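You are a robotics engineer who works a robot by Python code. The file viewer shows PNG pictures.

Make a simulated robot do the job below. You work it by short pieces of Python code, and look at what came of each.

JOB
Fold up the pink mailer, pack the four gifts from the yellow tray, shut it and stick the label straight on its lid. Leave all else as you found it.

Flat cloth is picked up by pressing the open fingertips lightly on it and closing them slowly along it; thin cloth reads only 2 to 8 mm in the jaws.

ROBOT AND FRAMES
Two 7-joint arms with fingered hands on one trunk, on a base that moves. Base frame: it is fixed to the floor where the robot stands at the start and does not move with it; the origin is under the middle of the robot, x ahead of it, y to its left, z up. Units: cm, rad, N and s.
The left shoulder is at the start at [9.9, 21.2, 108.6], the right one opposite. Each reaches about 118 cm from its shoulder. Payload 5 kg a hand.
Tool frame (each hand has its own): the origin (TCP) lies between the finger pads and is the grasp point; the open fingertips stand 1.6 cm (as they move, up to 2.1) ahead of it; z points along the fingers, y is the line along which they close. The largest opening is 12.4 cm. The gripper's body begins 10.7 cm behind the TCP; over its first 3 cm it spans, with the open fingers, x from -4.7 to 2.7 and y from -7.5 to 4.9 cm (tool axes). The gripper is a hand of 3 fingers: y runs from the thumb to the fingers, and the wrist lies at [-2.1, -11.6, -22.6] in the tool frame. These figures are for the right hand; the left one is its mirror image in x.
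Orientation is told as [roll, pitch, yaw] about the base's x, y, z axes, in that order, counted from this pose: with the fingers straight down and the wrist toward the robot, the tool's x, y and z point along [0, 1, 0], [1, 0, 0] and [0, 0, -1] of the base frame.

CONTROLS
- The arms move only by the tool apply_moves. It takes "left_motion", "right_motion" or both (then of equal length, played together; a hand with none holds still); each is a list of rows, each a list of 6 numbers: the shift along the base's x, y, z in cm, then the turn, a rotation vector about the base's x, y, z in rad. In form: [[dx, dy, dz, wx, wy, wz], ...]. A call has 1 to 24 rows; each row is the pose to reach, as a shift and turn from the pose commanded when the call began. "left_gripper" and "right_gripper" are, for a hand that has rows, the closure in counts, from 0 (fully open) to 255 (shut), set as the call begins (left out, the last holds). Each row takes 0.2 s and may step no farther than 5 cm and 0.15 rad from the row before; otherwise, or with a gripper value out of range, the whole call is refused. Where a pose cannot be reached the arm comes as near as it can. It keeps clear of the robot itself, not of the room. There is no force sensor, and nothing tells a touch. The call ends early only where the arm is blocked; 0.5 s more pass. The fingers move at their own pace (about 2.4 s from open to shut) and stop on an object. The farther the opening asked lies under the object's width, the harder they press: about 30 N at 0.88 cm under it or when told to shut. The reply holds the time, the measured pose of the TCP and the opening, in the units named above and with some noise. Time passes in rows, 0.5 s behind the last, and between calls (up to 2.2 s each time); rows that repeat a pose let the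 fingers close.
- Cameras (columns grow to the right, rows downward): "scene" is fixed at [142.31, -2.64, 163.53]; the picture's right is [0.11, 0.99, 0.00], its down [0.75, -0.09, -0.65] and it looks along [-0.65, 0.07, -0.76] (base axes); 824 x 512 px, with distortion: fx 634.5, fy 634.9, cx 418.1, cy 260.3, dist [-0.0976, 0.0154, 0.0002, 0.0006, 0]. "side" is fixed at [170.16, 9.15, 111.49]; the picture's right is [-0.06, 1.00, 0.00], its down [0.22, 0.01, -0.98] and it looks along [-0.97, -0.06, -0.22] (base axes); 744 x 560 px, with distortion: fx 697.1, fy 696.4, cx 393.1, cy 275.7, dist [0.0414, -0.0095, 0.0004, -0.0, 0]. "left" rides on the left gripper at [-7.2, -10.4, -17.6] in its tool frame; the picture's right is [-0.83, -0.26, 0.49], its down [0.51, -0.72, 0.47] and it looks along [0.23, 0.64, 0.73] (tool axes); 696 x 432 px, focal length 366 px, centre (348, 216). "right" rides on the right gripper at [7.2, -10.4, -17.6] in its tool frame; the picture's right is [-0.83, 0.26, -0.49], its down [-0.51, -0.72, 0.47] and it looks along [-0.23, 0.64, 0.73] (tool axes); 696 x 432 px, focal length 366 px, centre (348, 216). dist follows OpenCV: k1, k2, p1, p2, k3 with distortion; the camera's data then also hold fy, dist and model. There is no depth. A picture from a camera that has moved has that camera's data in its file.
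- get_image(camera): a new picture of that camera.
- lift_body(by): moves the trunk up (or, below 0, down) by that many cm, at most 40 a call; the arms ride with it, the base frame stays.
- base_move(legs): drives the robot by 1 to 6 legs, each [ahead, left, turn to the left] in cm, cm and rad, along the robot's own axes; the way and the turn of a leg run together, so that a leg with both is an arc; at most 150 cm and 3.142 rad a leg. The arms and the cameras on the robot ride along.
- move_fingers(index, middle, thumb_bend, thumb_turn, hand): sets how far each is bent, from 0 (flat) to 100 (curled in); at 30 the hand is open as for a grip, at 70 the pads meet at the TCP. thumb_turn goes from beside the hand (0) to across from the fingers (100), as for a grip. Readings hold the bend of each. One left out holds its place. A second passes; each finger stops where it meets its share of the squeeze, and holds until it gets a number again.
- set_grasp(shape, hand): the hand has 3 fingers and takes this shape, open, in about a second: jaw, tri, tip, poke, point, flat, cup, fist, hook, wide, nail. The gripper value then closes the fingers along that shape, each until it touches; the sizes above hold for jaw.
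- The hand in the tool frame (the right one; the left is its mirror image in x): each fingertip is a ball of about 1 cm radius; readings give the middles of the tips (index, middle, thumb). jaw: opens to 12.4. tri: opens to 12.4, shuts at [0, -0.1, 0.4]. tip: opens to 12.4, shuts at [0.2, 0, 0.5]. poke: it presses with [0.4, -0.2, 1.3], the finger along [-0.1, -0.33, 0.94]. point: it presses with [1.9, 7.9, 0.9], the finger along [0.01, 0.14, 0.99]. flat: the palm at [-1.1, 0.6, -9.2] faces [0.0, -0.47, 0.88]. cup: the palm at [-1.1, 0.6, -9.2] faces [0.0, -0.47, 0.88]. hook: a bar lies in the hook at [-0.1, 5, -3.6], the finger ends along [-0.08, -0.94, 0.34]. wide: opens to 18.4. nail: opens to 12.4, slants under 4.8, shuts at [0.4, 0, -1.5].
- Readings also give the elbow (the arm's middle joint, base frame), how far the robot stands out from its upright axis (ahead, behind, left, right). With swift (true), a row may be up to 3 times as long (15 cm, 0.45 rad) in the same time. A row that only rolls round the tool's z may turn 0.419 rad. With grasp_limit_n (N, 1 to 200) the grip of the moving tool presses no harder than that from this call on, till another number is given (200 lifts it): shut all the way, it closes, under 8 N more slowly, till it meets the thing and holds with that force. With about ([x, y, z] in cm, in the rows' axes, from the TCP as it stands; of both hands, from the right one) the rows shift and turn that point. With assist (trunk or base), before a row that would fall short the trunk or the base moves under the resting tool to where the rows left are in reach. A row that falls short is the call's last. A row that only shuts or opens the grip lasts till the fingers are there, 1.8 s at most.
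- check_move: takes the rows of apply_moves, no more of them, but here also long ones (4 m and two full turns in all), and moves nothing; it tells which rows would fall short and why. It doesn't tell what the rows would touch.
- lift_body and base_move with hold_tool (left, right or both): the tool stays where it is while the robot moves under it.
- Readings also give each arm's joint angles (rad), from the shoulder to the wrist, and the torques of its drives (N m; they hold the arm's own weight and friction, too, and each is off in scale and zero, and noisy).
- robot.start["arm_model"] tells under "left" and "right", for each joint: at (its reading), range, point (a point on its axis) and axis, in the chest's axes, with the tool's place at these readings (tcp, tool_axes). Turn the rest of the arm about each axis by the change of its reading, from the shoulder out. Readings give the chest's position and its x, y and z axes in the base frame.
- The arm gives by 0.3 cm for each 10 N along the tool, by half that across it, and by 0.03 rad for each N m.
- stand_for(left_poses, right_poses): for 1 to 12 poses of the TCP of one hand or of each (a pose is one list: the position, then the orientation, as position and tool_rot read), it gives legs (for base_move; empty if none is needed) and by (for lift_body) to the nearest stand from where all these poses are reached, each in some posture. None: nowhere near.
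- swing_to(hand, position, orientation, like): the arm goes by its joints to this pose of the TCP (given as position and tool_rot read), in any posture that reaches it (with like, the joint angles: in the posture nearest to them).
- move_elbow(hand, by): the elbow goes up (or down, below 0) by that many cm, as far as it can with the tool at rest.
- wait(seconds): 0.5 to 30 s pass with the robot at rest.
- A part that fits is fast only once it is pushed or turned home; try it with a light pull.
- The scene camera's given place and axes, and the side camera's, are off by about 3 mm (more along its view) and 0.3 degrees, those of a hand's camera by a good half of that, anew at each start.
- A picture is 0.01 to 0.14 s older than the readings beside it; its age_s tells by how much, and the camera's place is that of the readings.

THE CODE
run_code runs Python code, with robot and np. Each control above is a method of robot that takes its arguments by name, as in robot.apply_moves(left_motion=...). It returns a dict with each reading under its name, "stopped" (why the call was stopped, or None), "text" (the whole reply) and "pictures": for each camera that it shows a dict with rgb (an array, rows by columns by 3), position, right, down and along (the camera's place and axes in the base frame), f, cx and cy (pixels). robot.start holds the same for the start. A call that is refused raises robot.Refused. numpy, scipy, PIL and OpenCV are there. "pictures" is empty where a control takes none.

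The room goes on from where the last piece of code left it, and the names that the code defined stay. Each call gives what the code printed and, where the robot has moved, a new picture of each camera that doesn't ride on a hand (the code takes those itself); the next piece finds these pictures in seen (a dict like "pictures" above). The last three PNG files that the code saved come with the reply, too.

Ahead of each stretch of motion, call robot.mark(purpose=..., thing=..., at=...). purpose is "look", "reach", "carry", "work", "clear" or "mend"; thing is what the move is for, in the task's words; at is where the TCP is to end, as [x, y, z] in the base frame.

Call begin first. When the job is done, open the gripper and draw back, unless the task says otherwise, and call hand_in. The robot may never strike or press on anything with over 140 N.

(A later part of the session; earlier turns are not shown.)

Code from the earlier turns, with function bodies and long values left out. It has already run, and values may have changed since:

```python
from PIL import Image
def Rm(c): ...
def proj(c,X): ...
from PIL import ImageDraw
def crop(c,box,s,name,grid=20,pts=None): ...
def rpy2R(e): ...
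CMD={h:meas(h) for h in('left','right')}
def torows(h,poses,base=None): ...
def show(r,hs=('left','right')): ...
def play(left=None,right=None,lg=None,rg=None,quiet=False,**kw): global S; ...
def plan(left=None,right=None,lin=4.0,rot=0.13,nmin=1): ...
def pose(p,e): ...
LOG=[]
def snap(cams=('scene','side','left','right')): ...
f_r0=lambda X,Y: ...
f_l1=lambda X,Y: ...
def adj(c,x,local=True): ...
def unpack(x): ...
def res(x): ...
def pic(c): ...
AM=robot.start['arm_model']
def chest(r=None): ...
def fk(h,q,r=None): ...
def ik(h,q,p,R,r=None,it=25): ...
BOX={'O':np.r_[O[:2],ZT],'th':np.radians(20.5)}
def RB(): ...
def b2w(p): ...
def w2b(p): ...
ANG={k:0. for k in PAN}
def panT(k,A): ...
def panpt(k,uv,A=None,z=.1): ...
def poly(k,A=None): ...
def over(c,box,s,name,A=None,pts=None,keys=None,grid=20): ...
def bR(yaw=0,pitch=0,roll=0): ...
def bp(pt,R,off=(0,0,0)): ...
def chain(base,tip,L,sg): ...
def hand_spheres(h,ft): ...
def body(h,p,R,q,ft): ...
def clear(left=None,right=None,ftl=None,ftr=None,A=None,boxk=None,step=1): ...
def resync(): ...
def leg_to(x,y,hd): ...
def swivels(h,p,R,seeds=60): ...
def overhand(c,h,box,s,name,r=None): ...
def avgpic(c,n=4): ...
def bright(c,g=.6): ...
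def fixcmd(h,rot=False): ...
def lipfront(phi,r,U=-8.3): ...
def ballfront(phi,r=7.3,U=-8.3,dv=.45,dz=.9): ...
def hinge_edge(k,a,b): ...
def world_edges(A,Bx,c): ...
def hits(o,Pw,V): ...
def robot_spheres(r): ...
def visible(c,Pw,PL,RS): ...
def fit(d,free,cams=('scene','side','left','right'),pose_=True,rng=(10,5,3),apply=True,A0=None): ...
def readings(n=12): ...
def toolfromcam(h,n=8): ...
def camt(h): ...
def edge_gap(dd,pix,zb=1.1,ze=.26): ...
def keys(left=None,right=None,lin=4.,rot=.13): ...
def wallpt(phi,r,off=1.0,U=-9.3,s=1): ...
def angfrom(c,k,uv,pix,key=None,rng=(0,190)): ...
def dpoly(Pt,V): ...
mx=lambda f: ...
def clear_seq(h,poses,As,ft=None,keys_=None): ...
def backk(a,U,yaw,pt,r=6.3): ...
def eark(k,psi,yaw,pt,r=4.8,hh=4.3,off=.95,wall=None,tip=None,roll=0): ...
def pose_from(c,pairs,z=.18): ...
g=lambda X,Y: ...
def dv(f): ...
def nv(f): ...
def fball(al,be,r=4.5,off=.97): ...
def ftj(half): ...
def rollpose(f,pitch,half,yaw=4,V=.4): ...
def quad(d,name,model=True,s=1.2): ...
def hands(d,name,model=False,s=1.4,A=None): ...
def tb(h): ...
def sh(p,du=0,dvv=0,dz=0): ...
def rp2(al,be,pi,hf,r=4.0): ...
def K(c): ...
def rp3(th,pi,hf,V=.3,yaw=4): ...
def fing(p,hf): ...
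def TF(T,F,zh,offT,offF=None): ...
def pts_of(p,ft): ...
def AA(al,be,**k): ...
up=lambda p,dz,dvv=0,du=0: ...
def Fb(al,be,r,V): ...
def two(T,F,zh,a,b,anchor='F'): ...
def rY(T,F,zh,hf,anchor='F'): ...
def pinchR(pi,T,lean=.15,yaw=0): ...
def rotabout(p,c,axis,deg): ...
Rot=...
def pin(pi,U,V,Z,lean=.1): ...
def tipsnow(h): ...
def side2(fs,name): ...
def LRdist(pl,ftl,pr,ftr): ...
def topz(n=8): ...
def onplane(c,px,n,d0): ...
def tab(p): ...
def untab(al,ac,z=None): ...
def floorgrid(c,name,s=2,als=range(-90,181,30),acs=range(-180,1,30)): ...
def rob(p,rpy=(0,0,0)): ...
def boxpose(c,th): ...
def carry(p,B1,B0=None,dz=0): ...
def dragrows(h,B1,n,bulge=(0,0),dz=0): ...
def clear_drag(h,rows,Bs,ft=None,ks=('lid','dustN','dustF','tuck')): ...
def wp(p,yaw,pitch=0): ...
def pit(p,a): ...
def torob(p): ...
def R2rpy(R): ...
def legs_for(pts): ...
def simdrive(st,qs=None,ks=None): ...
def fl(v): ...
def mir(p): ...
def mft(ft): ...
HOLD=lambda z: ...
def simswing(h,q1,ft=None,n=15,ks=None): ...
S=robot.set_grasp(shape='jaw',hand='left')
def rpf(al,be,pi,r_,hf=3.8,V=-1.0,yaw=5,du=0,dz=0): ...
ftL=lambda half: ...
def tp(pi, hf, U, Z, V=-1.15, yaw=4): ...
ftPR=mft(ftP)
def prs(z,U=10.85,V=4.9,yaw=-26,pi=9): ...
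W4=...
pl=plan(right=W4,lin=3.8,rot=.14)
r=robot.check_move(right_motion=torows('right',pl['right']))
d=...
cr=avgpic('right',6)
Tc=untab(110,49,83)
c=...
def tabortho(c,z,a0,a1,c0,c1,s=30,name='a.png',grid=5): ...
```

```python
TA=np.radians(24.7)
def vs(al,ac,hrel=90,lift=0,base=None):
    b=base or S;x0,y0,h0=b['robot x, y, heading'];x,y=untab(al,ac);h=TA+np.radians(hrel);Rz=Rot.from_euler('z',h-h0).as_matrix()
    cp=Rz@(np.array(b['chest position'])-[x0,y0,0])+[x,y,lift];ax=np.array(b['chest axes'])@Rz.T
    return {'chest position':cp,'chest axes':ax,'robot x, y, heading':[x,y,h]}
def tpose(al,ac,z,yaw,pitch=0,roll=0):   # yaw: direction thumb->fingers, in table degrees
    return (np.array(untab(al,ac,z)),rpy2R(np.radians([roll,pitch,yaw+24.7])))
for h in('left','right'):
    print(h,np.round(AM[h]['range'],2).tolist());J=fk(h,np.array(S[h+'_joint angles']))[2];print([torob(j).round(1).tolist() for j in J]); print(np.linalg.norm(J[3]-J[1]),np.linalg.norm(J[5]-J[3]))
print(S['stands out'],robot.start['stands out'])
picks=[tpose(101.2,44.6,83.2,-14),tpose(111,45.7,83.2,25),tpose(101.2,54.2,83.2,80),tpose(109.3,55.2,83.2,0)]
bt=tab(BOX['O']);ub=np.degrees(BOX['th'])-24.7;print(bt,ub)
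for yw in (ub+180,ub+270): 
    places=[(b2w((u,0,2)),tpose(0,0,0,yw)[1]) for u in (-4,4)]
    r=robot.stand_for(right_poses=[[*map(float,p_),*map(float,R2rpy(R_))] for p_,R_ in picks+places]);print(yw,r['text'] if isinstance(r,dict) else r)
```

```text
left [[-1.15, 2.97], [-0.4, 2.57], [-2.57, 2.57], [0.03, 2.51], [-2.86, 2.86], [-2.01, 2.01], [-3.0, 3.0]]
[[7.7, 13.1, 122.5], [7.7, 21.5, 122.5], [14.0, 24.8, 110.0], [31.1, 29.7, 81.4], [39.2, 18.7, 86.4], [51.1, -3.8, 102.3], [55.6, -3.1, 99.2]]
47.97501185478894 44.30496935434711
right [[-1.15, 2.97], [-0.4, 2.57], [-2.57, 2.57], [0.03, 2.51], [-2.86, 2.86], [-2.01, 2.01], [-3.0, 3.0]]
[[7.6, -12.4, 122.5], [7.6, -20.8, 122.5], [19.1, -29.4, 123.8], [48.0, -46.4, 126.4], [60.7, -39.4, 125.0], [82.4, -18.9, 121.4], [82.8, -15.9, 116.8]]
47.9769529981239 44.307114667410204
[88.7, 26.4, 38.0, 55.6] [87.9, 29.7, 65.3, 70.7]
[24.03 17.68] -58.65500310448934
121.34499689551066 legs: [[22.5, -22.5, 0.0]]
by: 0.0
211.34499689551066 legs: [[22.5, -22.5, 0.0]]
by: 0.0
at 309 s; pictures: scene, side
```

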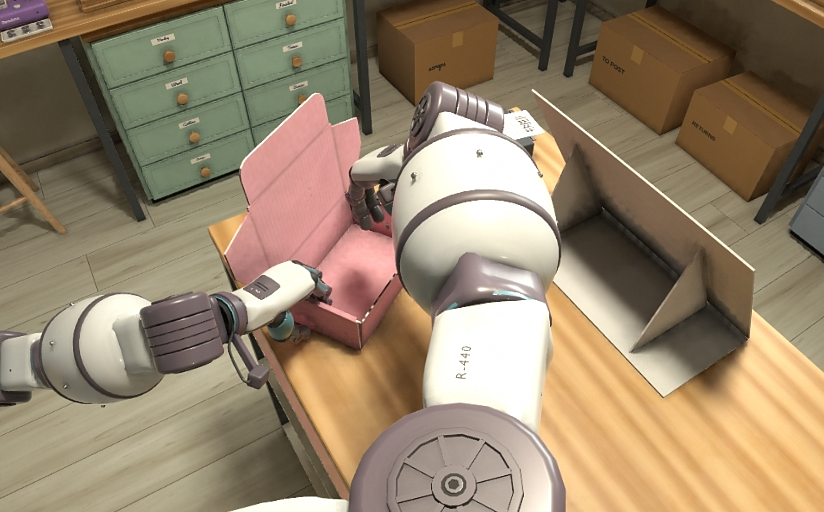

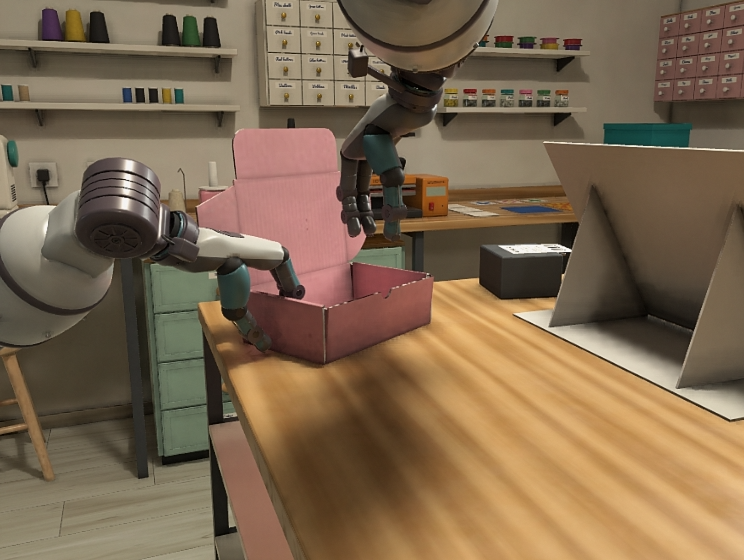

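```python
sc=np.array(d['side']['position']);cands=[]
for i,dd in enumerate(LOG):
    for cn in ('left','right'):
        if cn in dd:
            c=dd[cn];Y=Rm(c)@(sc-c['position'])
            if Y[2]>0:
                uv=proj(c,np.array([sc]))[0]
                if 10<uv[0]<686 and 10<uv[1]<422: cands.append((i,cn,uv.round().tolist()))
print(cands)
ims=[]
for i,cn,uv in [x for x in cands if (x[1]=='left' and (x[2][0]>380 or x[2][1]<90)) or (x[1]=='right' and (x[2][0]<310 or x[2][1]<90))][::3][:6]:
    I=Image.fromarray(LOG[i][cn]['rgb']);D=ImageDraw.Draw(I);D.ellipse([uv[0]-9,uv[1]-9,uv[0]+9,uv[1]+9],outline=(0,255,0),width=2);D.text((5,5),'%d %s'%(i,cn),fill=(0,255,0));ims.append(I)
M=Image.new('RGB',(1392,432*3))
for k,I in enumerate(ims): M.paste(I,(696*(k%2),432*(k//2)))
M.save('a.png')
Image.fromarray(robot.start['pictures']['side']['rgb']).save('b.png');Image.fromarray(robot.start['pictures']['scene']['rgb']).save('c.png')
```

```text
[(9, 'left', [37.0, 62.0]), (10, 'left', [90.0, 103.0]), (11, 'left', [42.0, 95.0]), (12, 'left', [42.0, 94.0]), (13, 'left', [42.0, 94.0]), (14, 'left', [449.0, 316.0]), (15, 'left', [444.0, 326.0]), (16, 'left', [316.0, 242.0]), (17, 'left', [196.0, 216.0]), (18, 'left', [187.0, 226.0]), (19, 'left', [195.0, 217.0]), (20, 'left', [203.0, 209.0]), (21, 'left', [118.0, 184.0]), (22, 'left', [132.0, 173.0]), (23, 'left', [24.0, 120.0]), (24, 'left', [96.0, 118.0]), (25, 'right', [482.0, 268.0]), (27, 'right', [565.0, 292.0]), (32, 'right', [436.0, 34.0]), (33, 'right', [530.0, 169.0]), (34, 'right', [453.0, 119.0]), (35, 'right', [393.0, 11.0]), (37, 'right', [361.0, 59.0]), (38, 'right', [439.0, 69.0]), (39, 'right', [488.0, 175.0]), (40, 'right', [488.0, 175.0]), (41, 'right', [253.0, 280.0]), (42, 'right', [247.0, 295.0]), (43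, 'right', [358.0, 110.0]), (44, 'right', [384.0, 76.0]), (45, 'right', [291.0, 220.0]), (51, 'right', [364.0, 322.0]), (52, 'right', [379.0, 330.0]), (53, 'right', [299.0, 64.0]), (69, 'right', [480.0, 24.0])]
at 309 s; pictures: a.png, b.png, c.png
```

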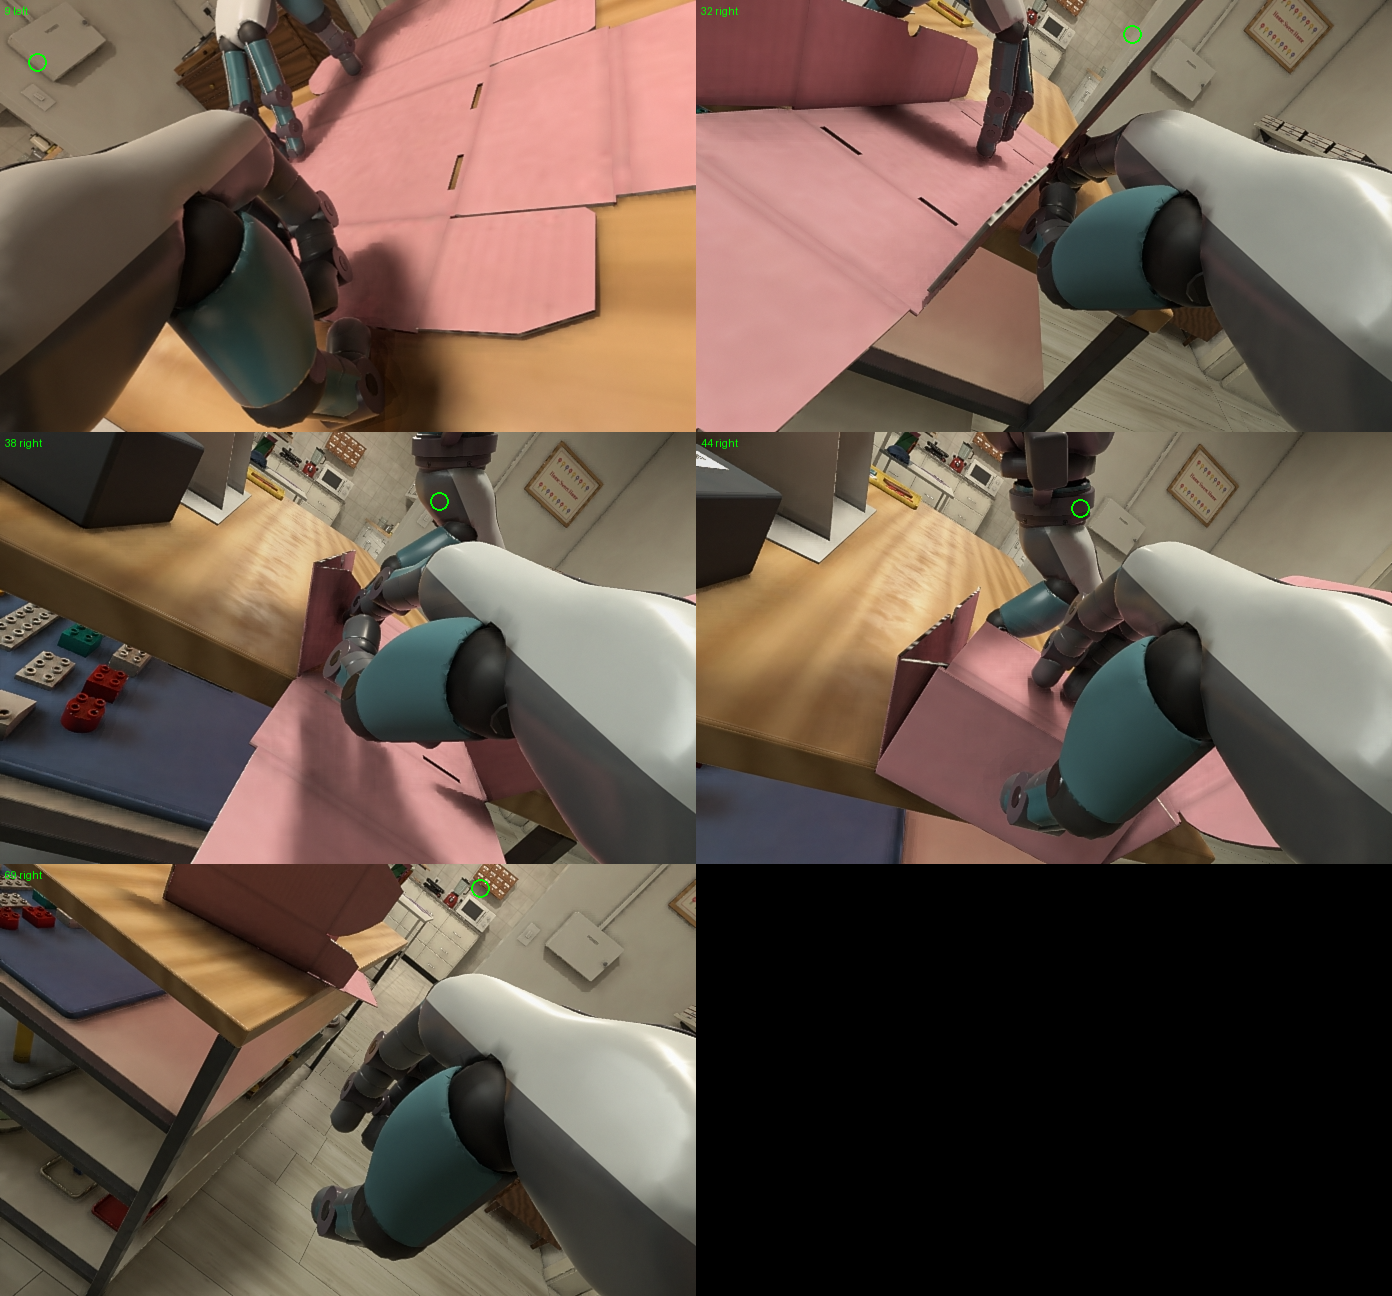

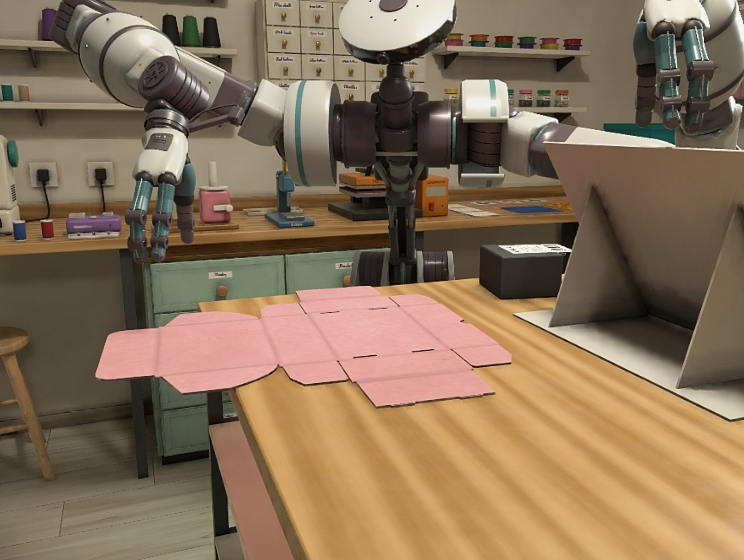

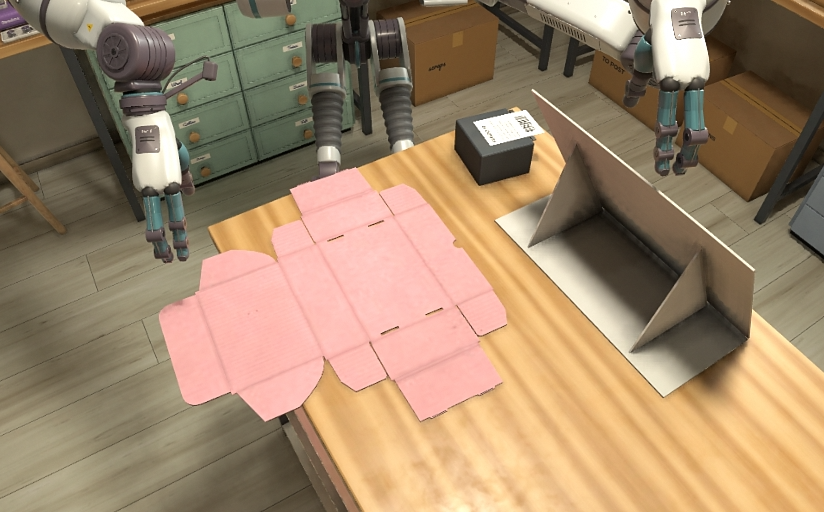

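```python
pL,RL=CMD['left'];print(tab(pL),np.degrees(R2rpy(RL)))
yl=np.degrees(R2rpy(RL)[2])-24.7
WL=[(pL+[0,0,4.5]+RB()@[-.1,0,0],RL),(pL+[0,0,9.5]+RB()@[.2,.3,0],RL),tpose(30,8,105,yl,-14),tpose(25,6,116,yl,-10),tpose(10,0,119,yl+3,-8),tpose(-6,-10,116,yl+8,-8),tpose(-17,-20,112,yl+10,-8)]
WR=[tpose(42,23,103,160,2),tpose(58,18,107,110,0),tpose(73,11,108,62,-4)]
pl=plan(left=WL,right=WR,lin=4.5,rot=.14);print(len(pl['left']))
clear(left=pl['left'],right=pl['right'],boxk=['lid','tuck','dustF','back','front','brF'])
print(robot.check_move(left_motion=torows('left',pl['left']),right_motion=torows('right',pl['right']))['text'][:400])
print([w2b(p_).round(1).tolist() for p_,_ in pl['left'][:5]])
```

```text
[29.03  7.3 ] [  0.   -19.   141.88]
19
left ik miss row 7
left ik miss row 8
left ik miss row 9
left ik miss row 10
left ik miss row 11
left ik miss row 12
left ik miss row 13
left ik miss row 14
left ik miss row 15
left q [ 1.67 -0.27  0.94  2.3  -0.72 -2.   -1.1 ] elbow [ 85.23 -34.58 106.61]
right q [ 2.77  1.43 -2.14  2.27  1.01 -1.63  1.58] elbow [167.84  -7.47 127.43]
{'l:table': (5.0, 'thumb', 0), 'l:lid': (4.2, 'palm', 0), 'l:tuck': (4.4, 'middle', 6), 'l:dustF': (3.2, 'palm', 0), 'l:back': (4.3, 'middle', 0), 'l:front': (7.2, 'index', 0), 'l:brF': (0.9, 'index', 0), 'L-R': (8.6, 'index', 'index', 0)}
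every row is in reach
left fingertips at the last pose, as now bent (base frame): [[52.4, -54.3, 112.0], [51.2, -56.4, 112.0], [55.6, -56.9, 111.7]]
right fingertips at the last pose, as now bent (base frame): [[121.9, 14.4, 107.8], [124.3, 14.3, 107.8], [122.2, 5.9, 107.4]]
[[11.4, -1.1, 6.9], [11.6, -0.9, 11.3], [11.6, -0.5, 15.7], [11.5, -0.2, 20.1], [11.3, -0.6, 24.3]]
at 309 s; pictures: scene, side
```

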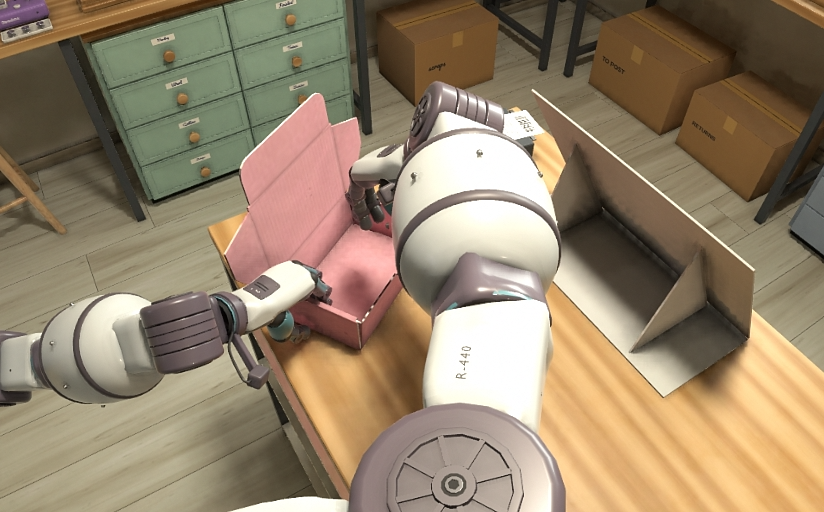

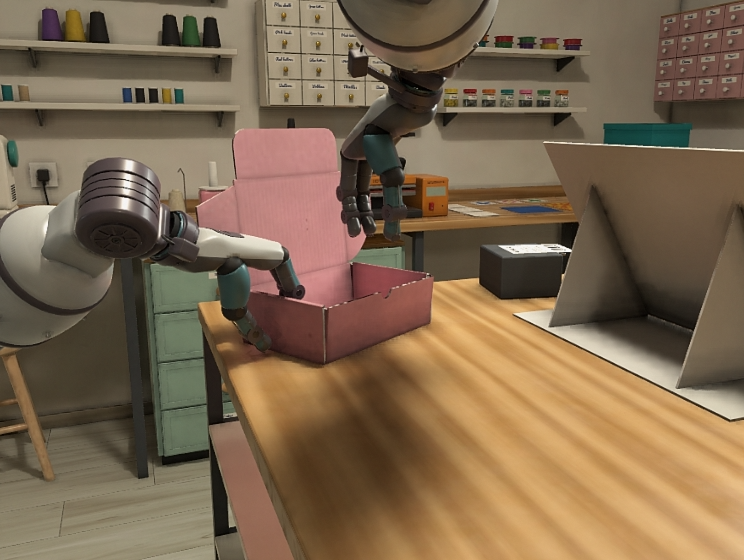

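```python
WL=[(pL+[0,0,4.5]+RB()@[-.1,0,0],RL),(pL+[0,0,9.5]+RB()@[.2,.3,0],RL),tpose(29.5,10,105,yl,-27),tpose(25,10,117,yl,-36),tpose(10,6,120,yl+4,-38),tpose(-7,-3,116,yl+10,-34),tpose(-19,-15,111,yl+14,-30)]
pl=plan(left=WL,right=WR,lin=4.5,rot=.14);print(len(pl['left']))
clear(left=pl['left'],right=pl['right'],boxk=['lid','tuck','dustF','back','front','brF'])
print(robot.check_move(left_motion=torows('left',pl['left']),right_motion=torows('right',pl['right']))['text'][:100])
qs={}
for h in pl:
    q=np.array(S[h+'_joint angles'])
    for pp in pl[h]:
        q,e=ik(h,q,*pp)
        if h=='left': print(q.round(1),tab(fk(h,q)[2][3]).round(),round(fk(h,q)[2][3][2]))
    qs[h]=q
hd=S['robot x, y, heading'][2]
legs,st=legs_for([(*untab(70,-43.5),hd)]);print(legs);simdrive(st,qs)
```

```text
20
left q [ 0.71  0.74  0.35  2.38  0.36 -1.59  0.5 ] elbow [ 75.96 -88.29  89.45]
right q [ 2.76  1.43 -2.14  2.27  1.01 -1.63  1.58] elbow [167.83  -7.47 127.41]
{'l:table': (4.9, 'thumb', 0), 'l:lid': (4.2, 'palm', 0), 'l:tuck': (5.1, 'palm', 1), 'l:dustF': (3.2, 'palm', 0), 'l:back': (4.3, 'middle', 0), 'l:front': (7.2, 'index', 0), 'l:brF': (0.9, 'index', 0), 'L-R': (8.5, 'index', 'index', 0)}
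every row is in reach
left fingertips at the last pose, as now bent (base frame): [[48.4, -50.7, 111
[ 1.   0.2 -0.8  2.1 -0.3 -1.7  0.9] [ 10. -37.] 83
[ 1.1  0.2 -0.8  2.1 -0.3 -1.8  0.9] [ 10. -34.] 84
[ 1.1  0.2 -0.8  2.1 -0.3 -1.8  0.8] [ 11. -32.] 85
[ 1.2  0.1 -0.8  2.1 -0.3 -1.9  0.8] [ 11. -29.] 87
[ 1.2  0.1 -0.8  2.1 -0.3 -1.9  0.8] [ 11. -27.] 89
[ 1.3  0.1 -0.8  2.1 -0.3 -1.9  0.8] [ 10. -26.] 91
[ 1.3  0.1 -0.7  2.2 -0.3 -1.9  0.7] [  9. -25.] 93
[ 1.4  0.2 -0.7  2.2 -0.3 -1.9  0.7] [  7. -24.] 94
[ 1.4  0.2 -0.6  2.2 -0.2 -1.9  0.7] [  5. -26.] 94
[ 1.4  0.3 -0.6  2.2 -0.2 -1.9  0.7] [  2. -27.] 95
[ 1.3  0.3 -0.5  2.3 -0.1 -1.8  0.6] [ -0. -29.] 95
[ 1.3  0.4 -0.4  2.3 -0.1 -1.8  0.6] [ -2. -31.] 94
[ 1.3  0.5 -0.4  2.3 -0.  -1.8  0.6] [ -4. -34.] 93
[ 1.2  0.5 -0.3  2.3  0.  -1.8  0.6] [ -6. -37.] 93
[ 1.1  0.6 -0.2  2.3  0.1 -1.8  0.6] [ -8. -40.] 92
[ 1.1  0.6 -0.1  2.3  0.1 -1.7  0.6] [ -9. -44.] 92
[ 1.   0.7 -0.   2.4  0.2 -1.7  0.6] [-10. -48.] 91
[ 0.9  0.7  0.1  2.4  0.2 -1.7  0.6] [-11. -52.] 91
[ 0.8  0.7  0.2  2.4  0.3 -1.6  0.5] [-11. -55.] 90
[ 0.7  0.7  0.3  2.4  0.4 -1.6  0.5] [-10. -59.] 89
[[8.845289850168225, -26.640379722240528, 0.0]]
{'Ltuck': (13.6, 'thumb', 12)}
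centre to table 44.0 min across -60.0 min along 47.0
at 309 s; pictures: scene, side
```

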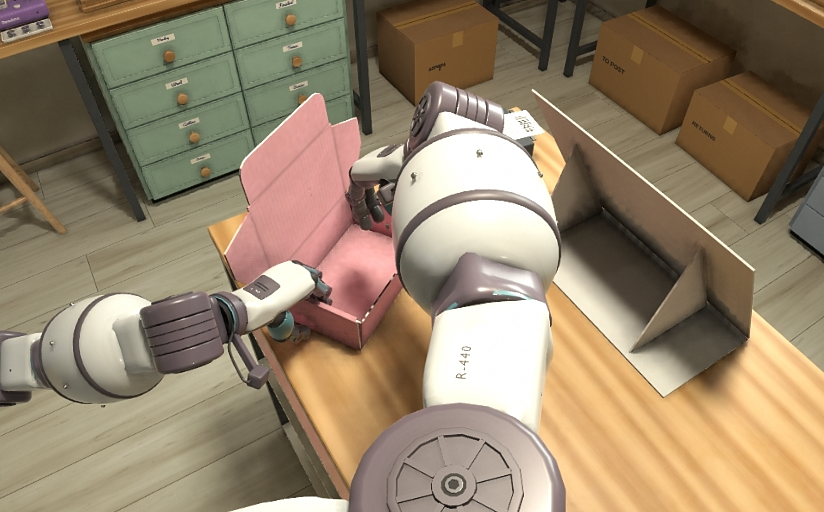

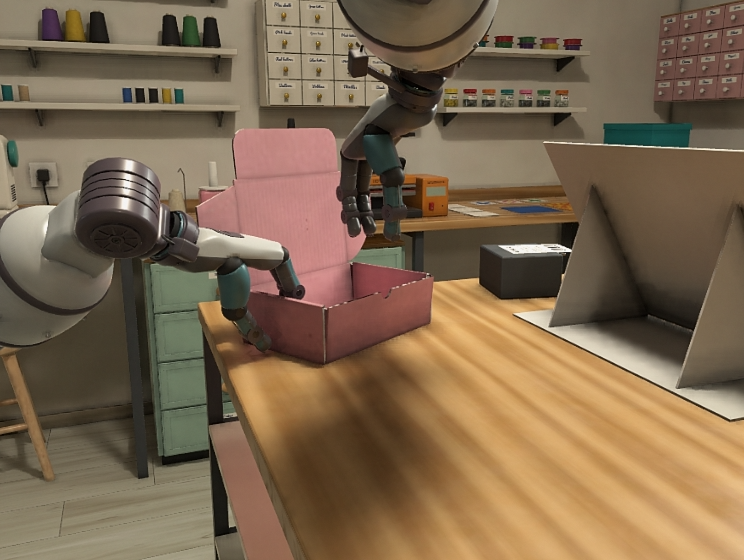

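```python
robot.mark(purpose='clear',thing='pink mailer',at=[float(x) for x in pl['left'][-1][0]])
plA=pl
play(left=plA['left'][:4],right=plA['right'][:4],lg=185)
d=snap()
fit(d,['outF','front','back','lid'],rng=(8,4,3),cams=('scene','side'))
Image.fromarray(d['right']['rgb']).resize((1392,864)).save('c.png')
Image.fromarray(d['left']['rgb']).resize((1392,864)).save('b.png')
over(avgpic('scene'),(200,160,420,380),5,'a.png')
```

```text
left [ 84.05 -10.02 101.89] [-0.   -0.42  2.47] err [ 0.42 -0.27  0.17] 0.009 w 3.4 [59.0, 59.0, 59.0, 100.0] elb [82.81, -52.31, 87.49]
right [ 88.11   7.11 102.35] [ 0.    0.04 -2.99] err [0.14 0.05 0.02] 0.002 w 6.5 [49.0, 49.0, 50.0, 100.0] elb [141.49, 1.57, 130.42]
fit n 889 med 0.52 shift [ 0.06 -0.01] dth 0.41 {'outF': (np.float64(87.0), np.float64(0.4)), 'front': (np.float64(85.4), np.float64(0.5)), 'back': (np.float64(88.1), np.float64(0.5)), 'lid': (np.float64(-4.4), np.float64(0.7))}
at 311 s; pictures: scene, side, c.png, b.png, a.png
```

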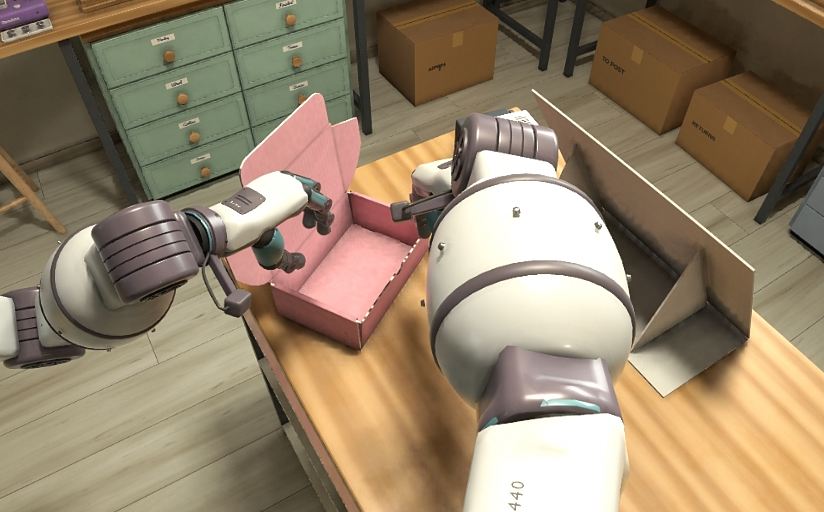

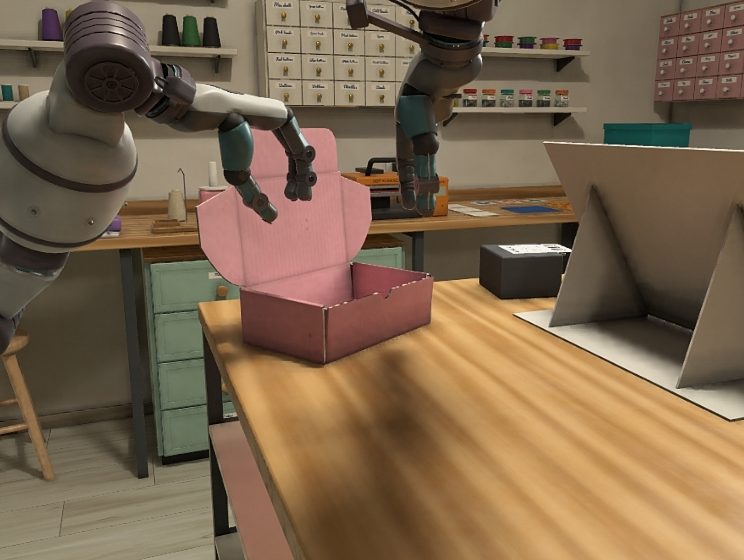

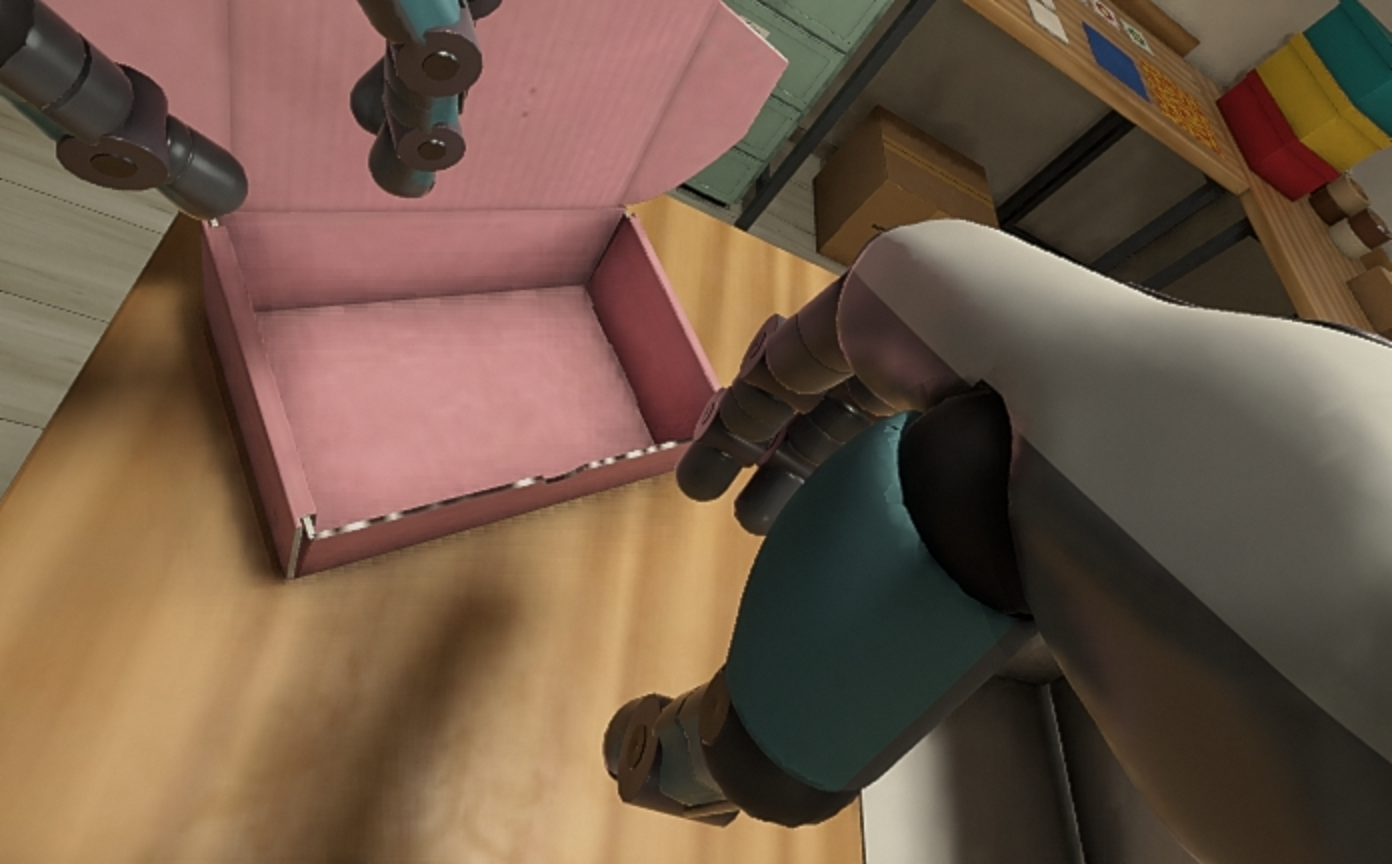

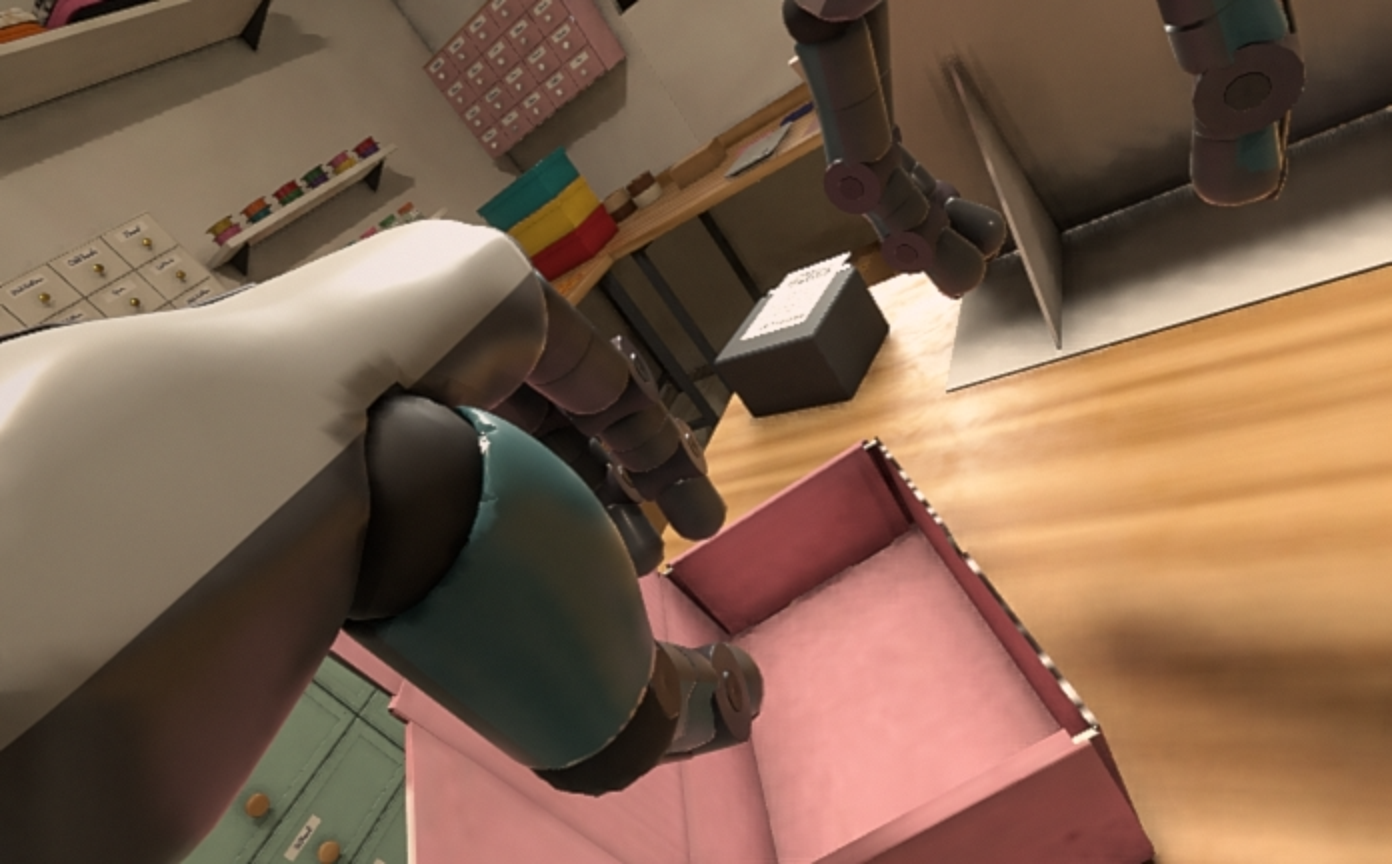

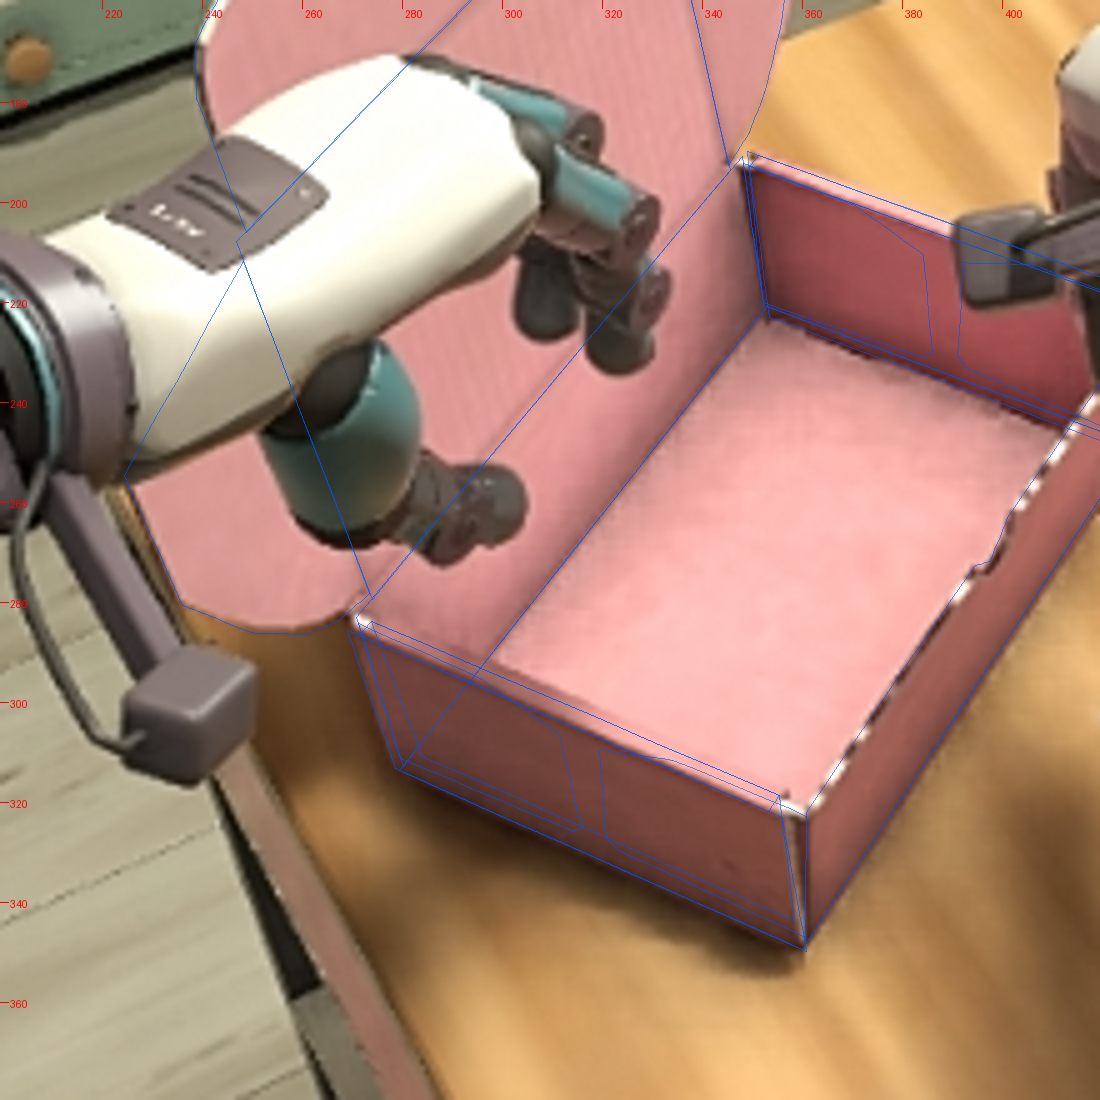

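```python
ANG.update(back=86,lid=-2)
robot.mark(purpose='reach',thing='gifts in the yellow tray',at=[float(x) for x in untab(96,27.5,108)])
play(left=plA['left'][4:],right=plA['right'][4:])
def drive(pts,**kw):
    global S
    x0,y0,h0=S['robot x, y, heading'];legs,st=legs_for(pts)
    S=robot.base_move(legs=legs,**kw);x,y,h=S['robot x, y, heading'];Rz=Rot.from_euler('z',h-h0).as_matrix()
    for k in('left','right'):
        if kw.get('hold_tool') in (k,'both'): continue
        p_,R_=CMD[k];CMD[k]=(Rz@(p_-[x0,y0,0])+[x,y,0],Rz@R_)
    print('stopped',S['stopped'],tab([x,y]),np.degrees(h)-24.7);show(S)
legs,st=legs_for([(*untab(70,-43.5),hd)]);simdrive(st)
if not S['stopped']:
    drive([(*untab(70,-43.5),hd)])
    d=snap()
    Image.fromarray(d['right']['rgb']).resize((1392,864)).save('c.png')
    tabortho(avgpic('right'),83.0,90,125,33,63,32,'a.png')
```

```text
left [ 49.99 -52.57 111.16] [-0.01 -0.52  2.71] err [ 0.28 -0.6   0.16] 0.014 w 3.4 [59.0, 59.0, 59.0, 100.0] elb [76.64, -87.02, 87.96]
right [122.5    9.99 108.18] [ 0.01 -0.07  1.51] err [ 0.08 -0.11  0.18] 0.010 w 6.5 [49.0, 49.0, 50.0, 100.0] elb [168.09, -7.65, 125.98]
{'Ltuck': (13.7, 'thumb', 12)}
centre to table 44.0 min across -60.0 min along 47.0
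stopped None [ 69.94 -43.4 ] 107.76784223424632
left [ 63.93 -28.   111.18] [-0.   -0.52  2.72] err [ 0.6  -0.34  0.18] 0.008 w 3.4 [59.0, 59.0, 59.0, 100.0] elb [90.55, -62.54, 88.19]
right [136.29  34.64 108.21] [ 0.   -0.07  1.51] err [0.43 0.02 0.21] 0.004 w 6.5 [49.0, 49.0, 50.0, 100.0] elb [181.82, 17.27, 125.74]
at 318 s; pictures: scene, side, c.png, a.png
```

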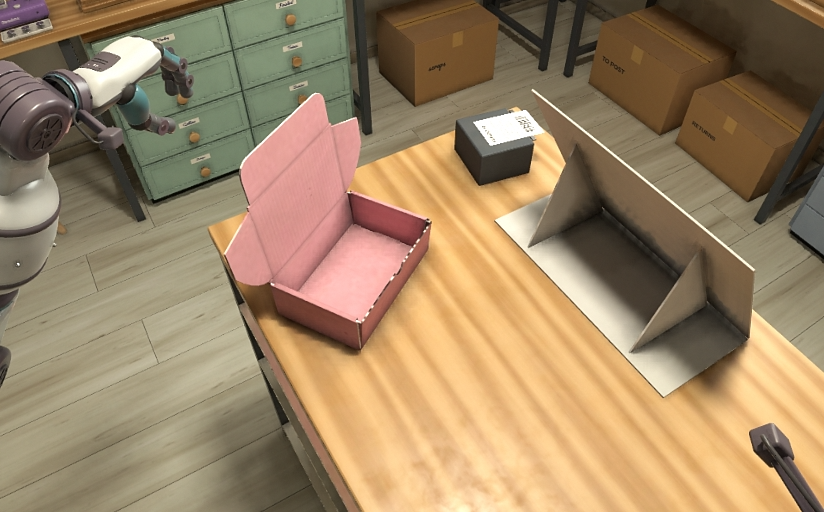

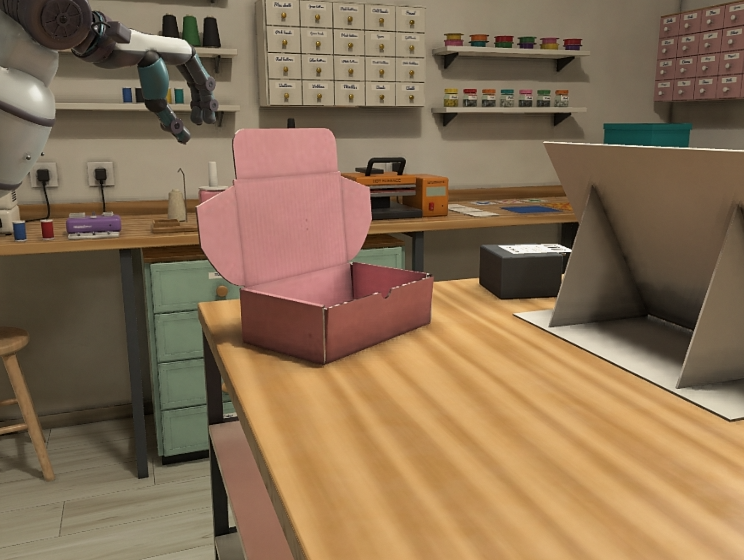

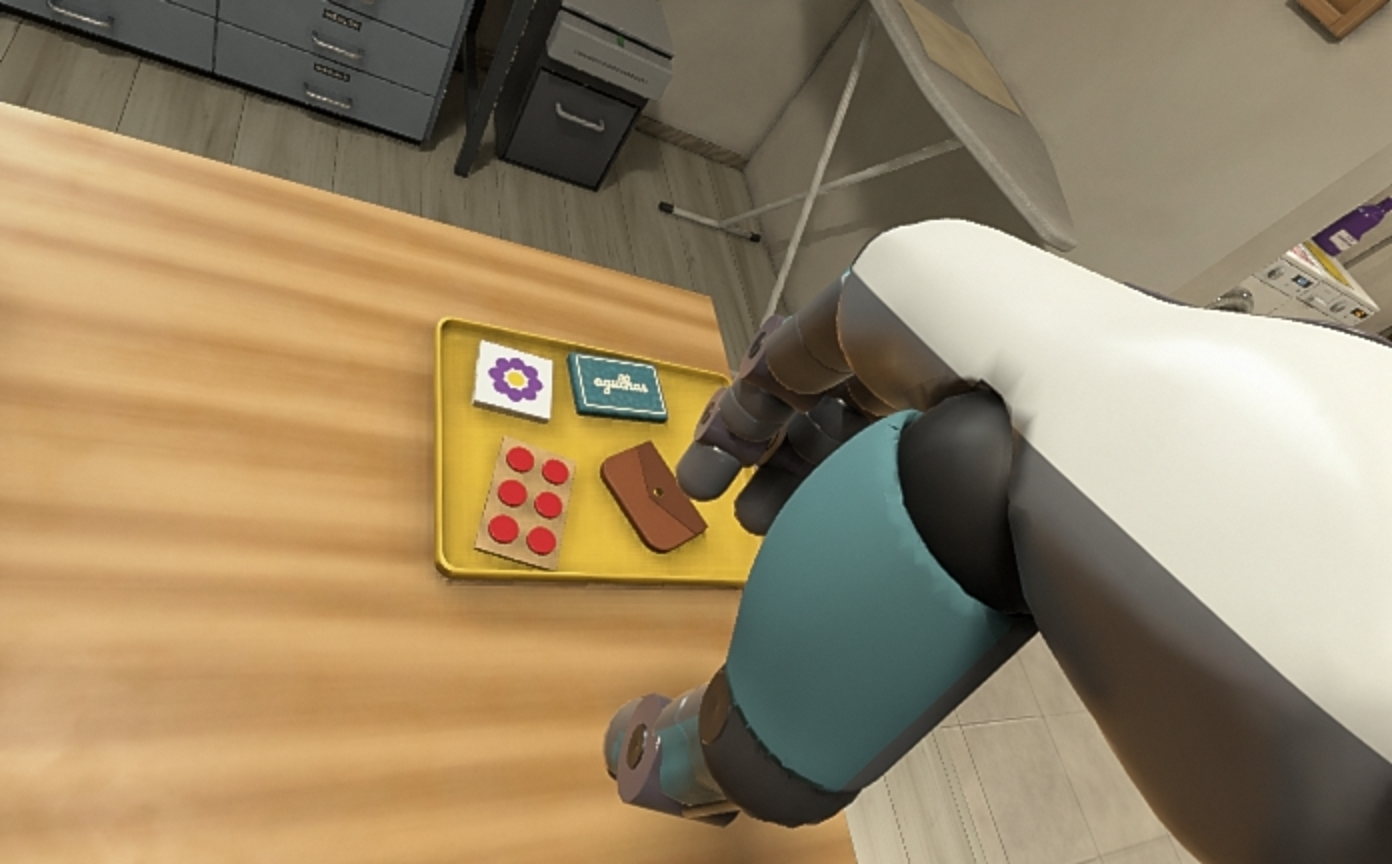

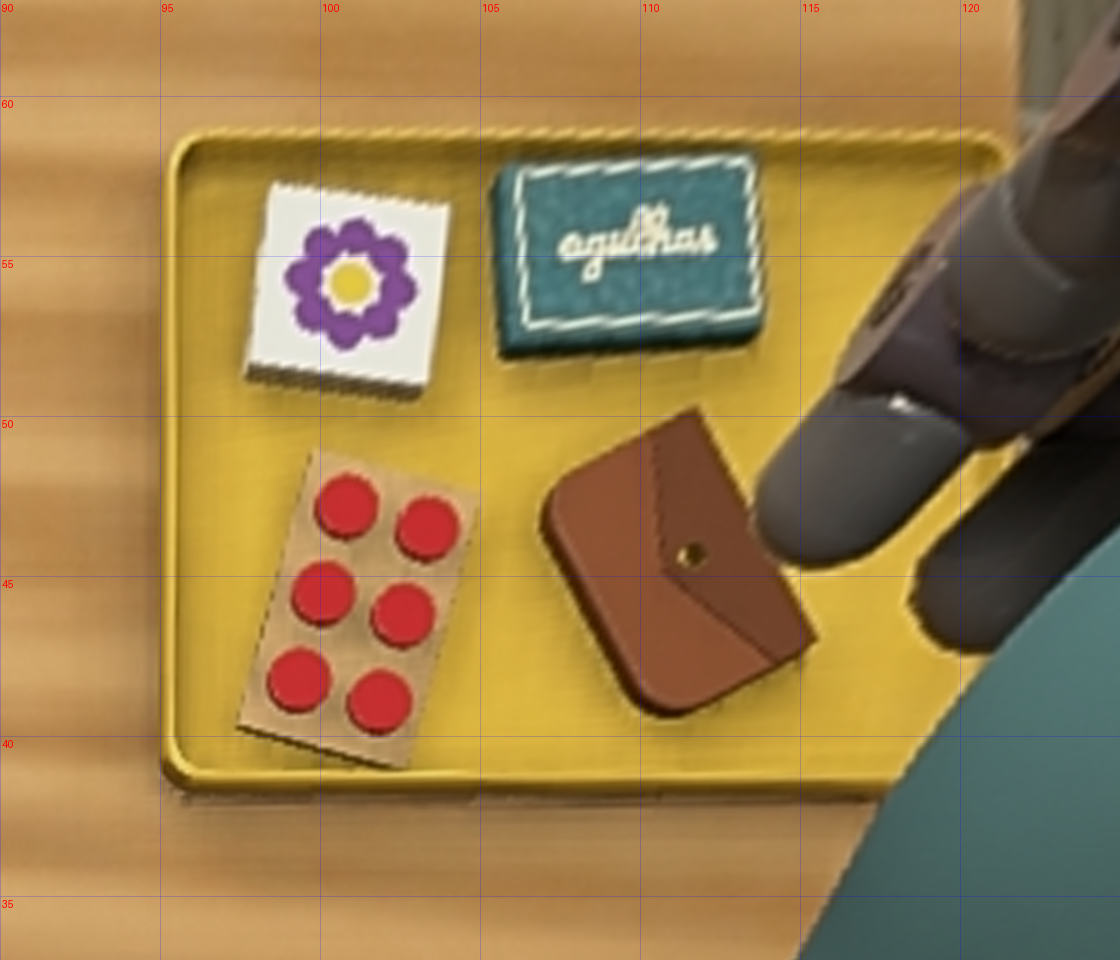

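```python
fixcmd('right');c1=avgpic('right',10);print(tab(c1['position']),c1['position'])
crop(c1,(225,205,305,295),13,'a.png',grid=10)
crop(c1,(225,160,345,220),11,'b.png',grid=10)
crop(c1,(285,210,365,295),13,'c.png',grid=10)
```

```text
[84.11 20.71] [128.46  23.56 125.11]
at 318 s; pictures: a.png, b.png, c.png
```

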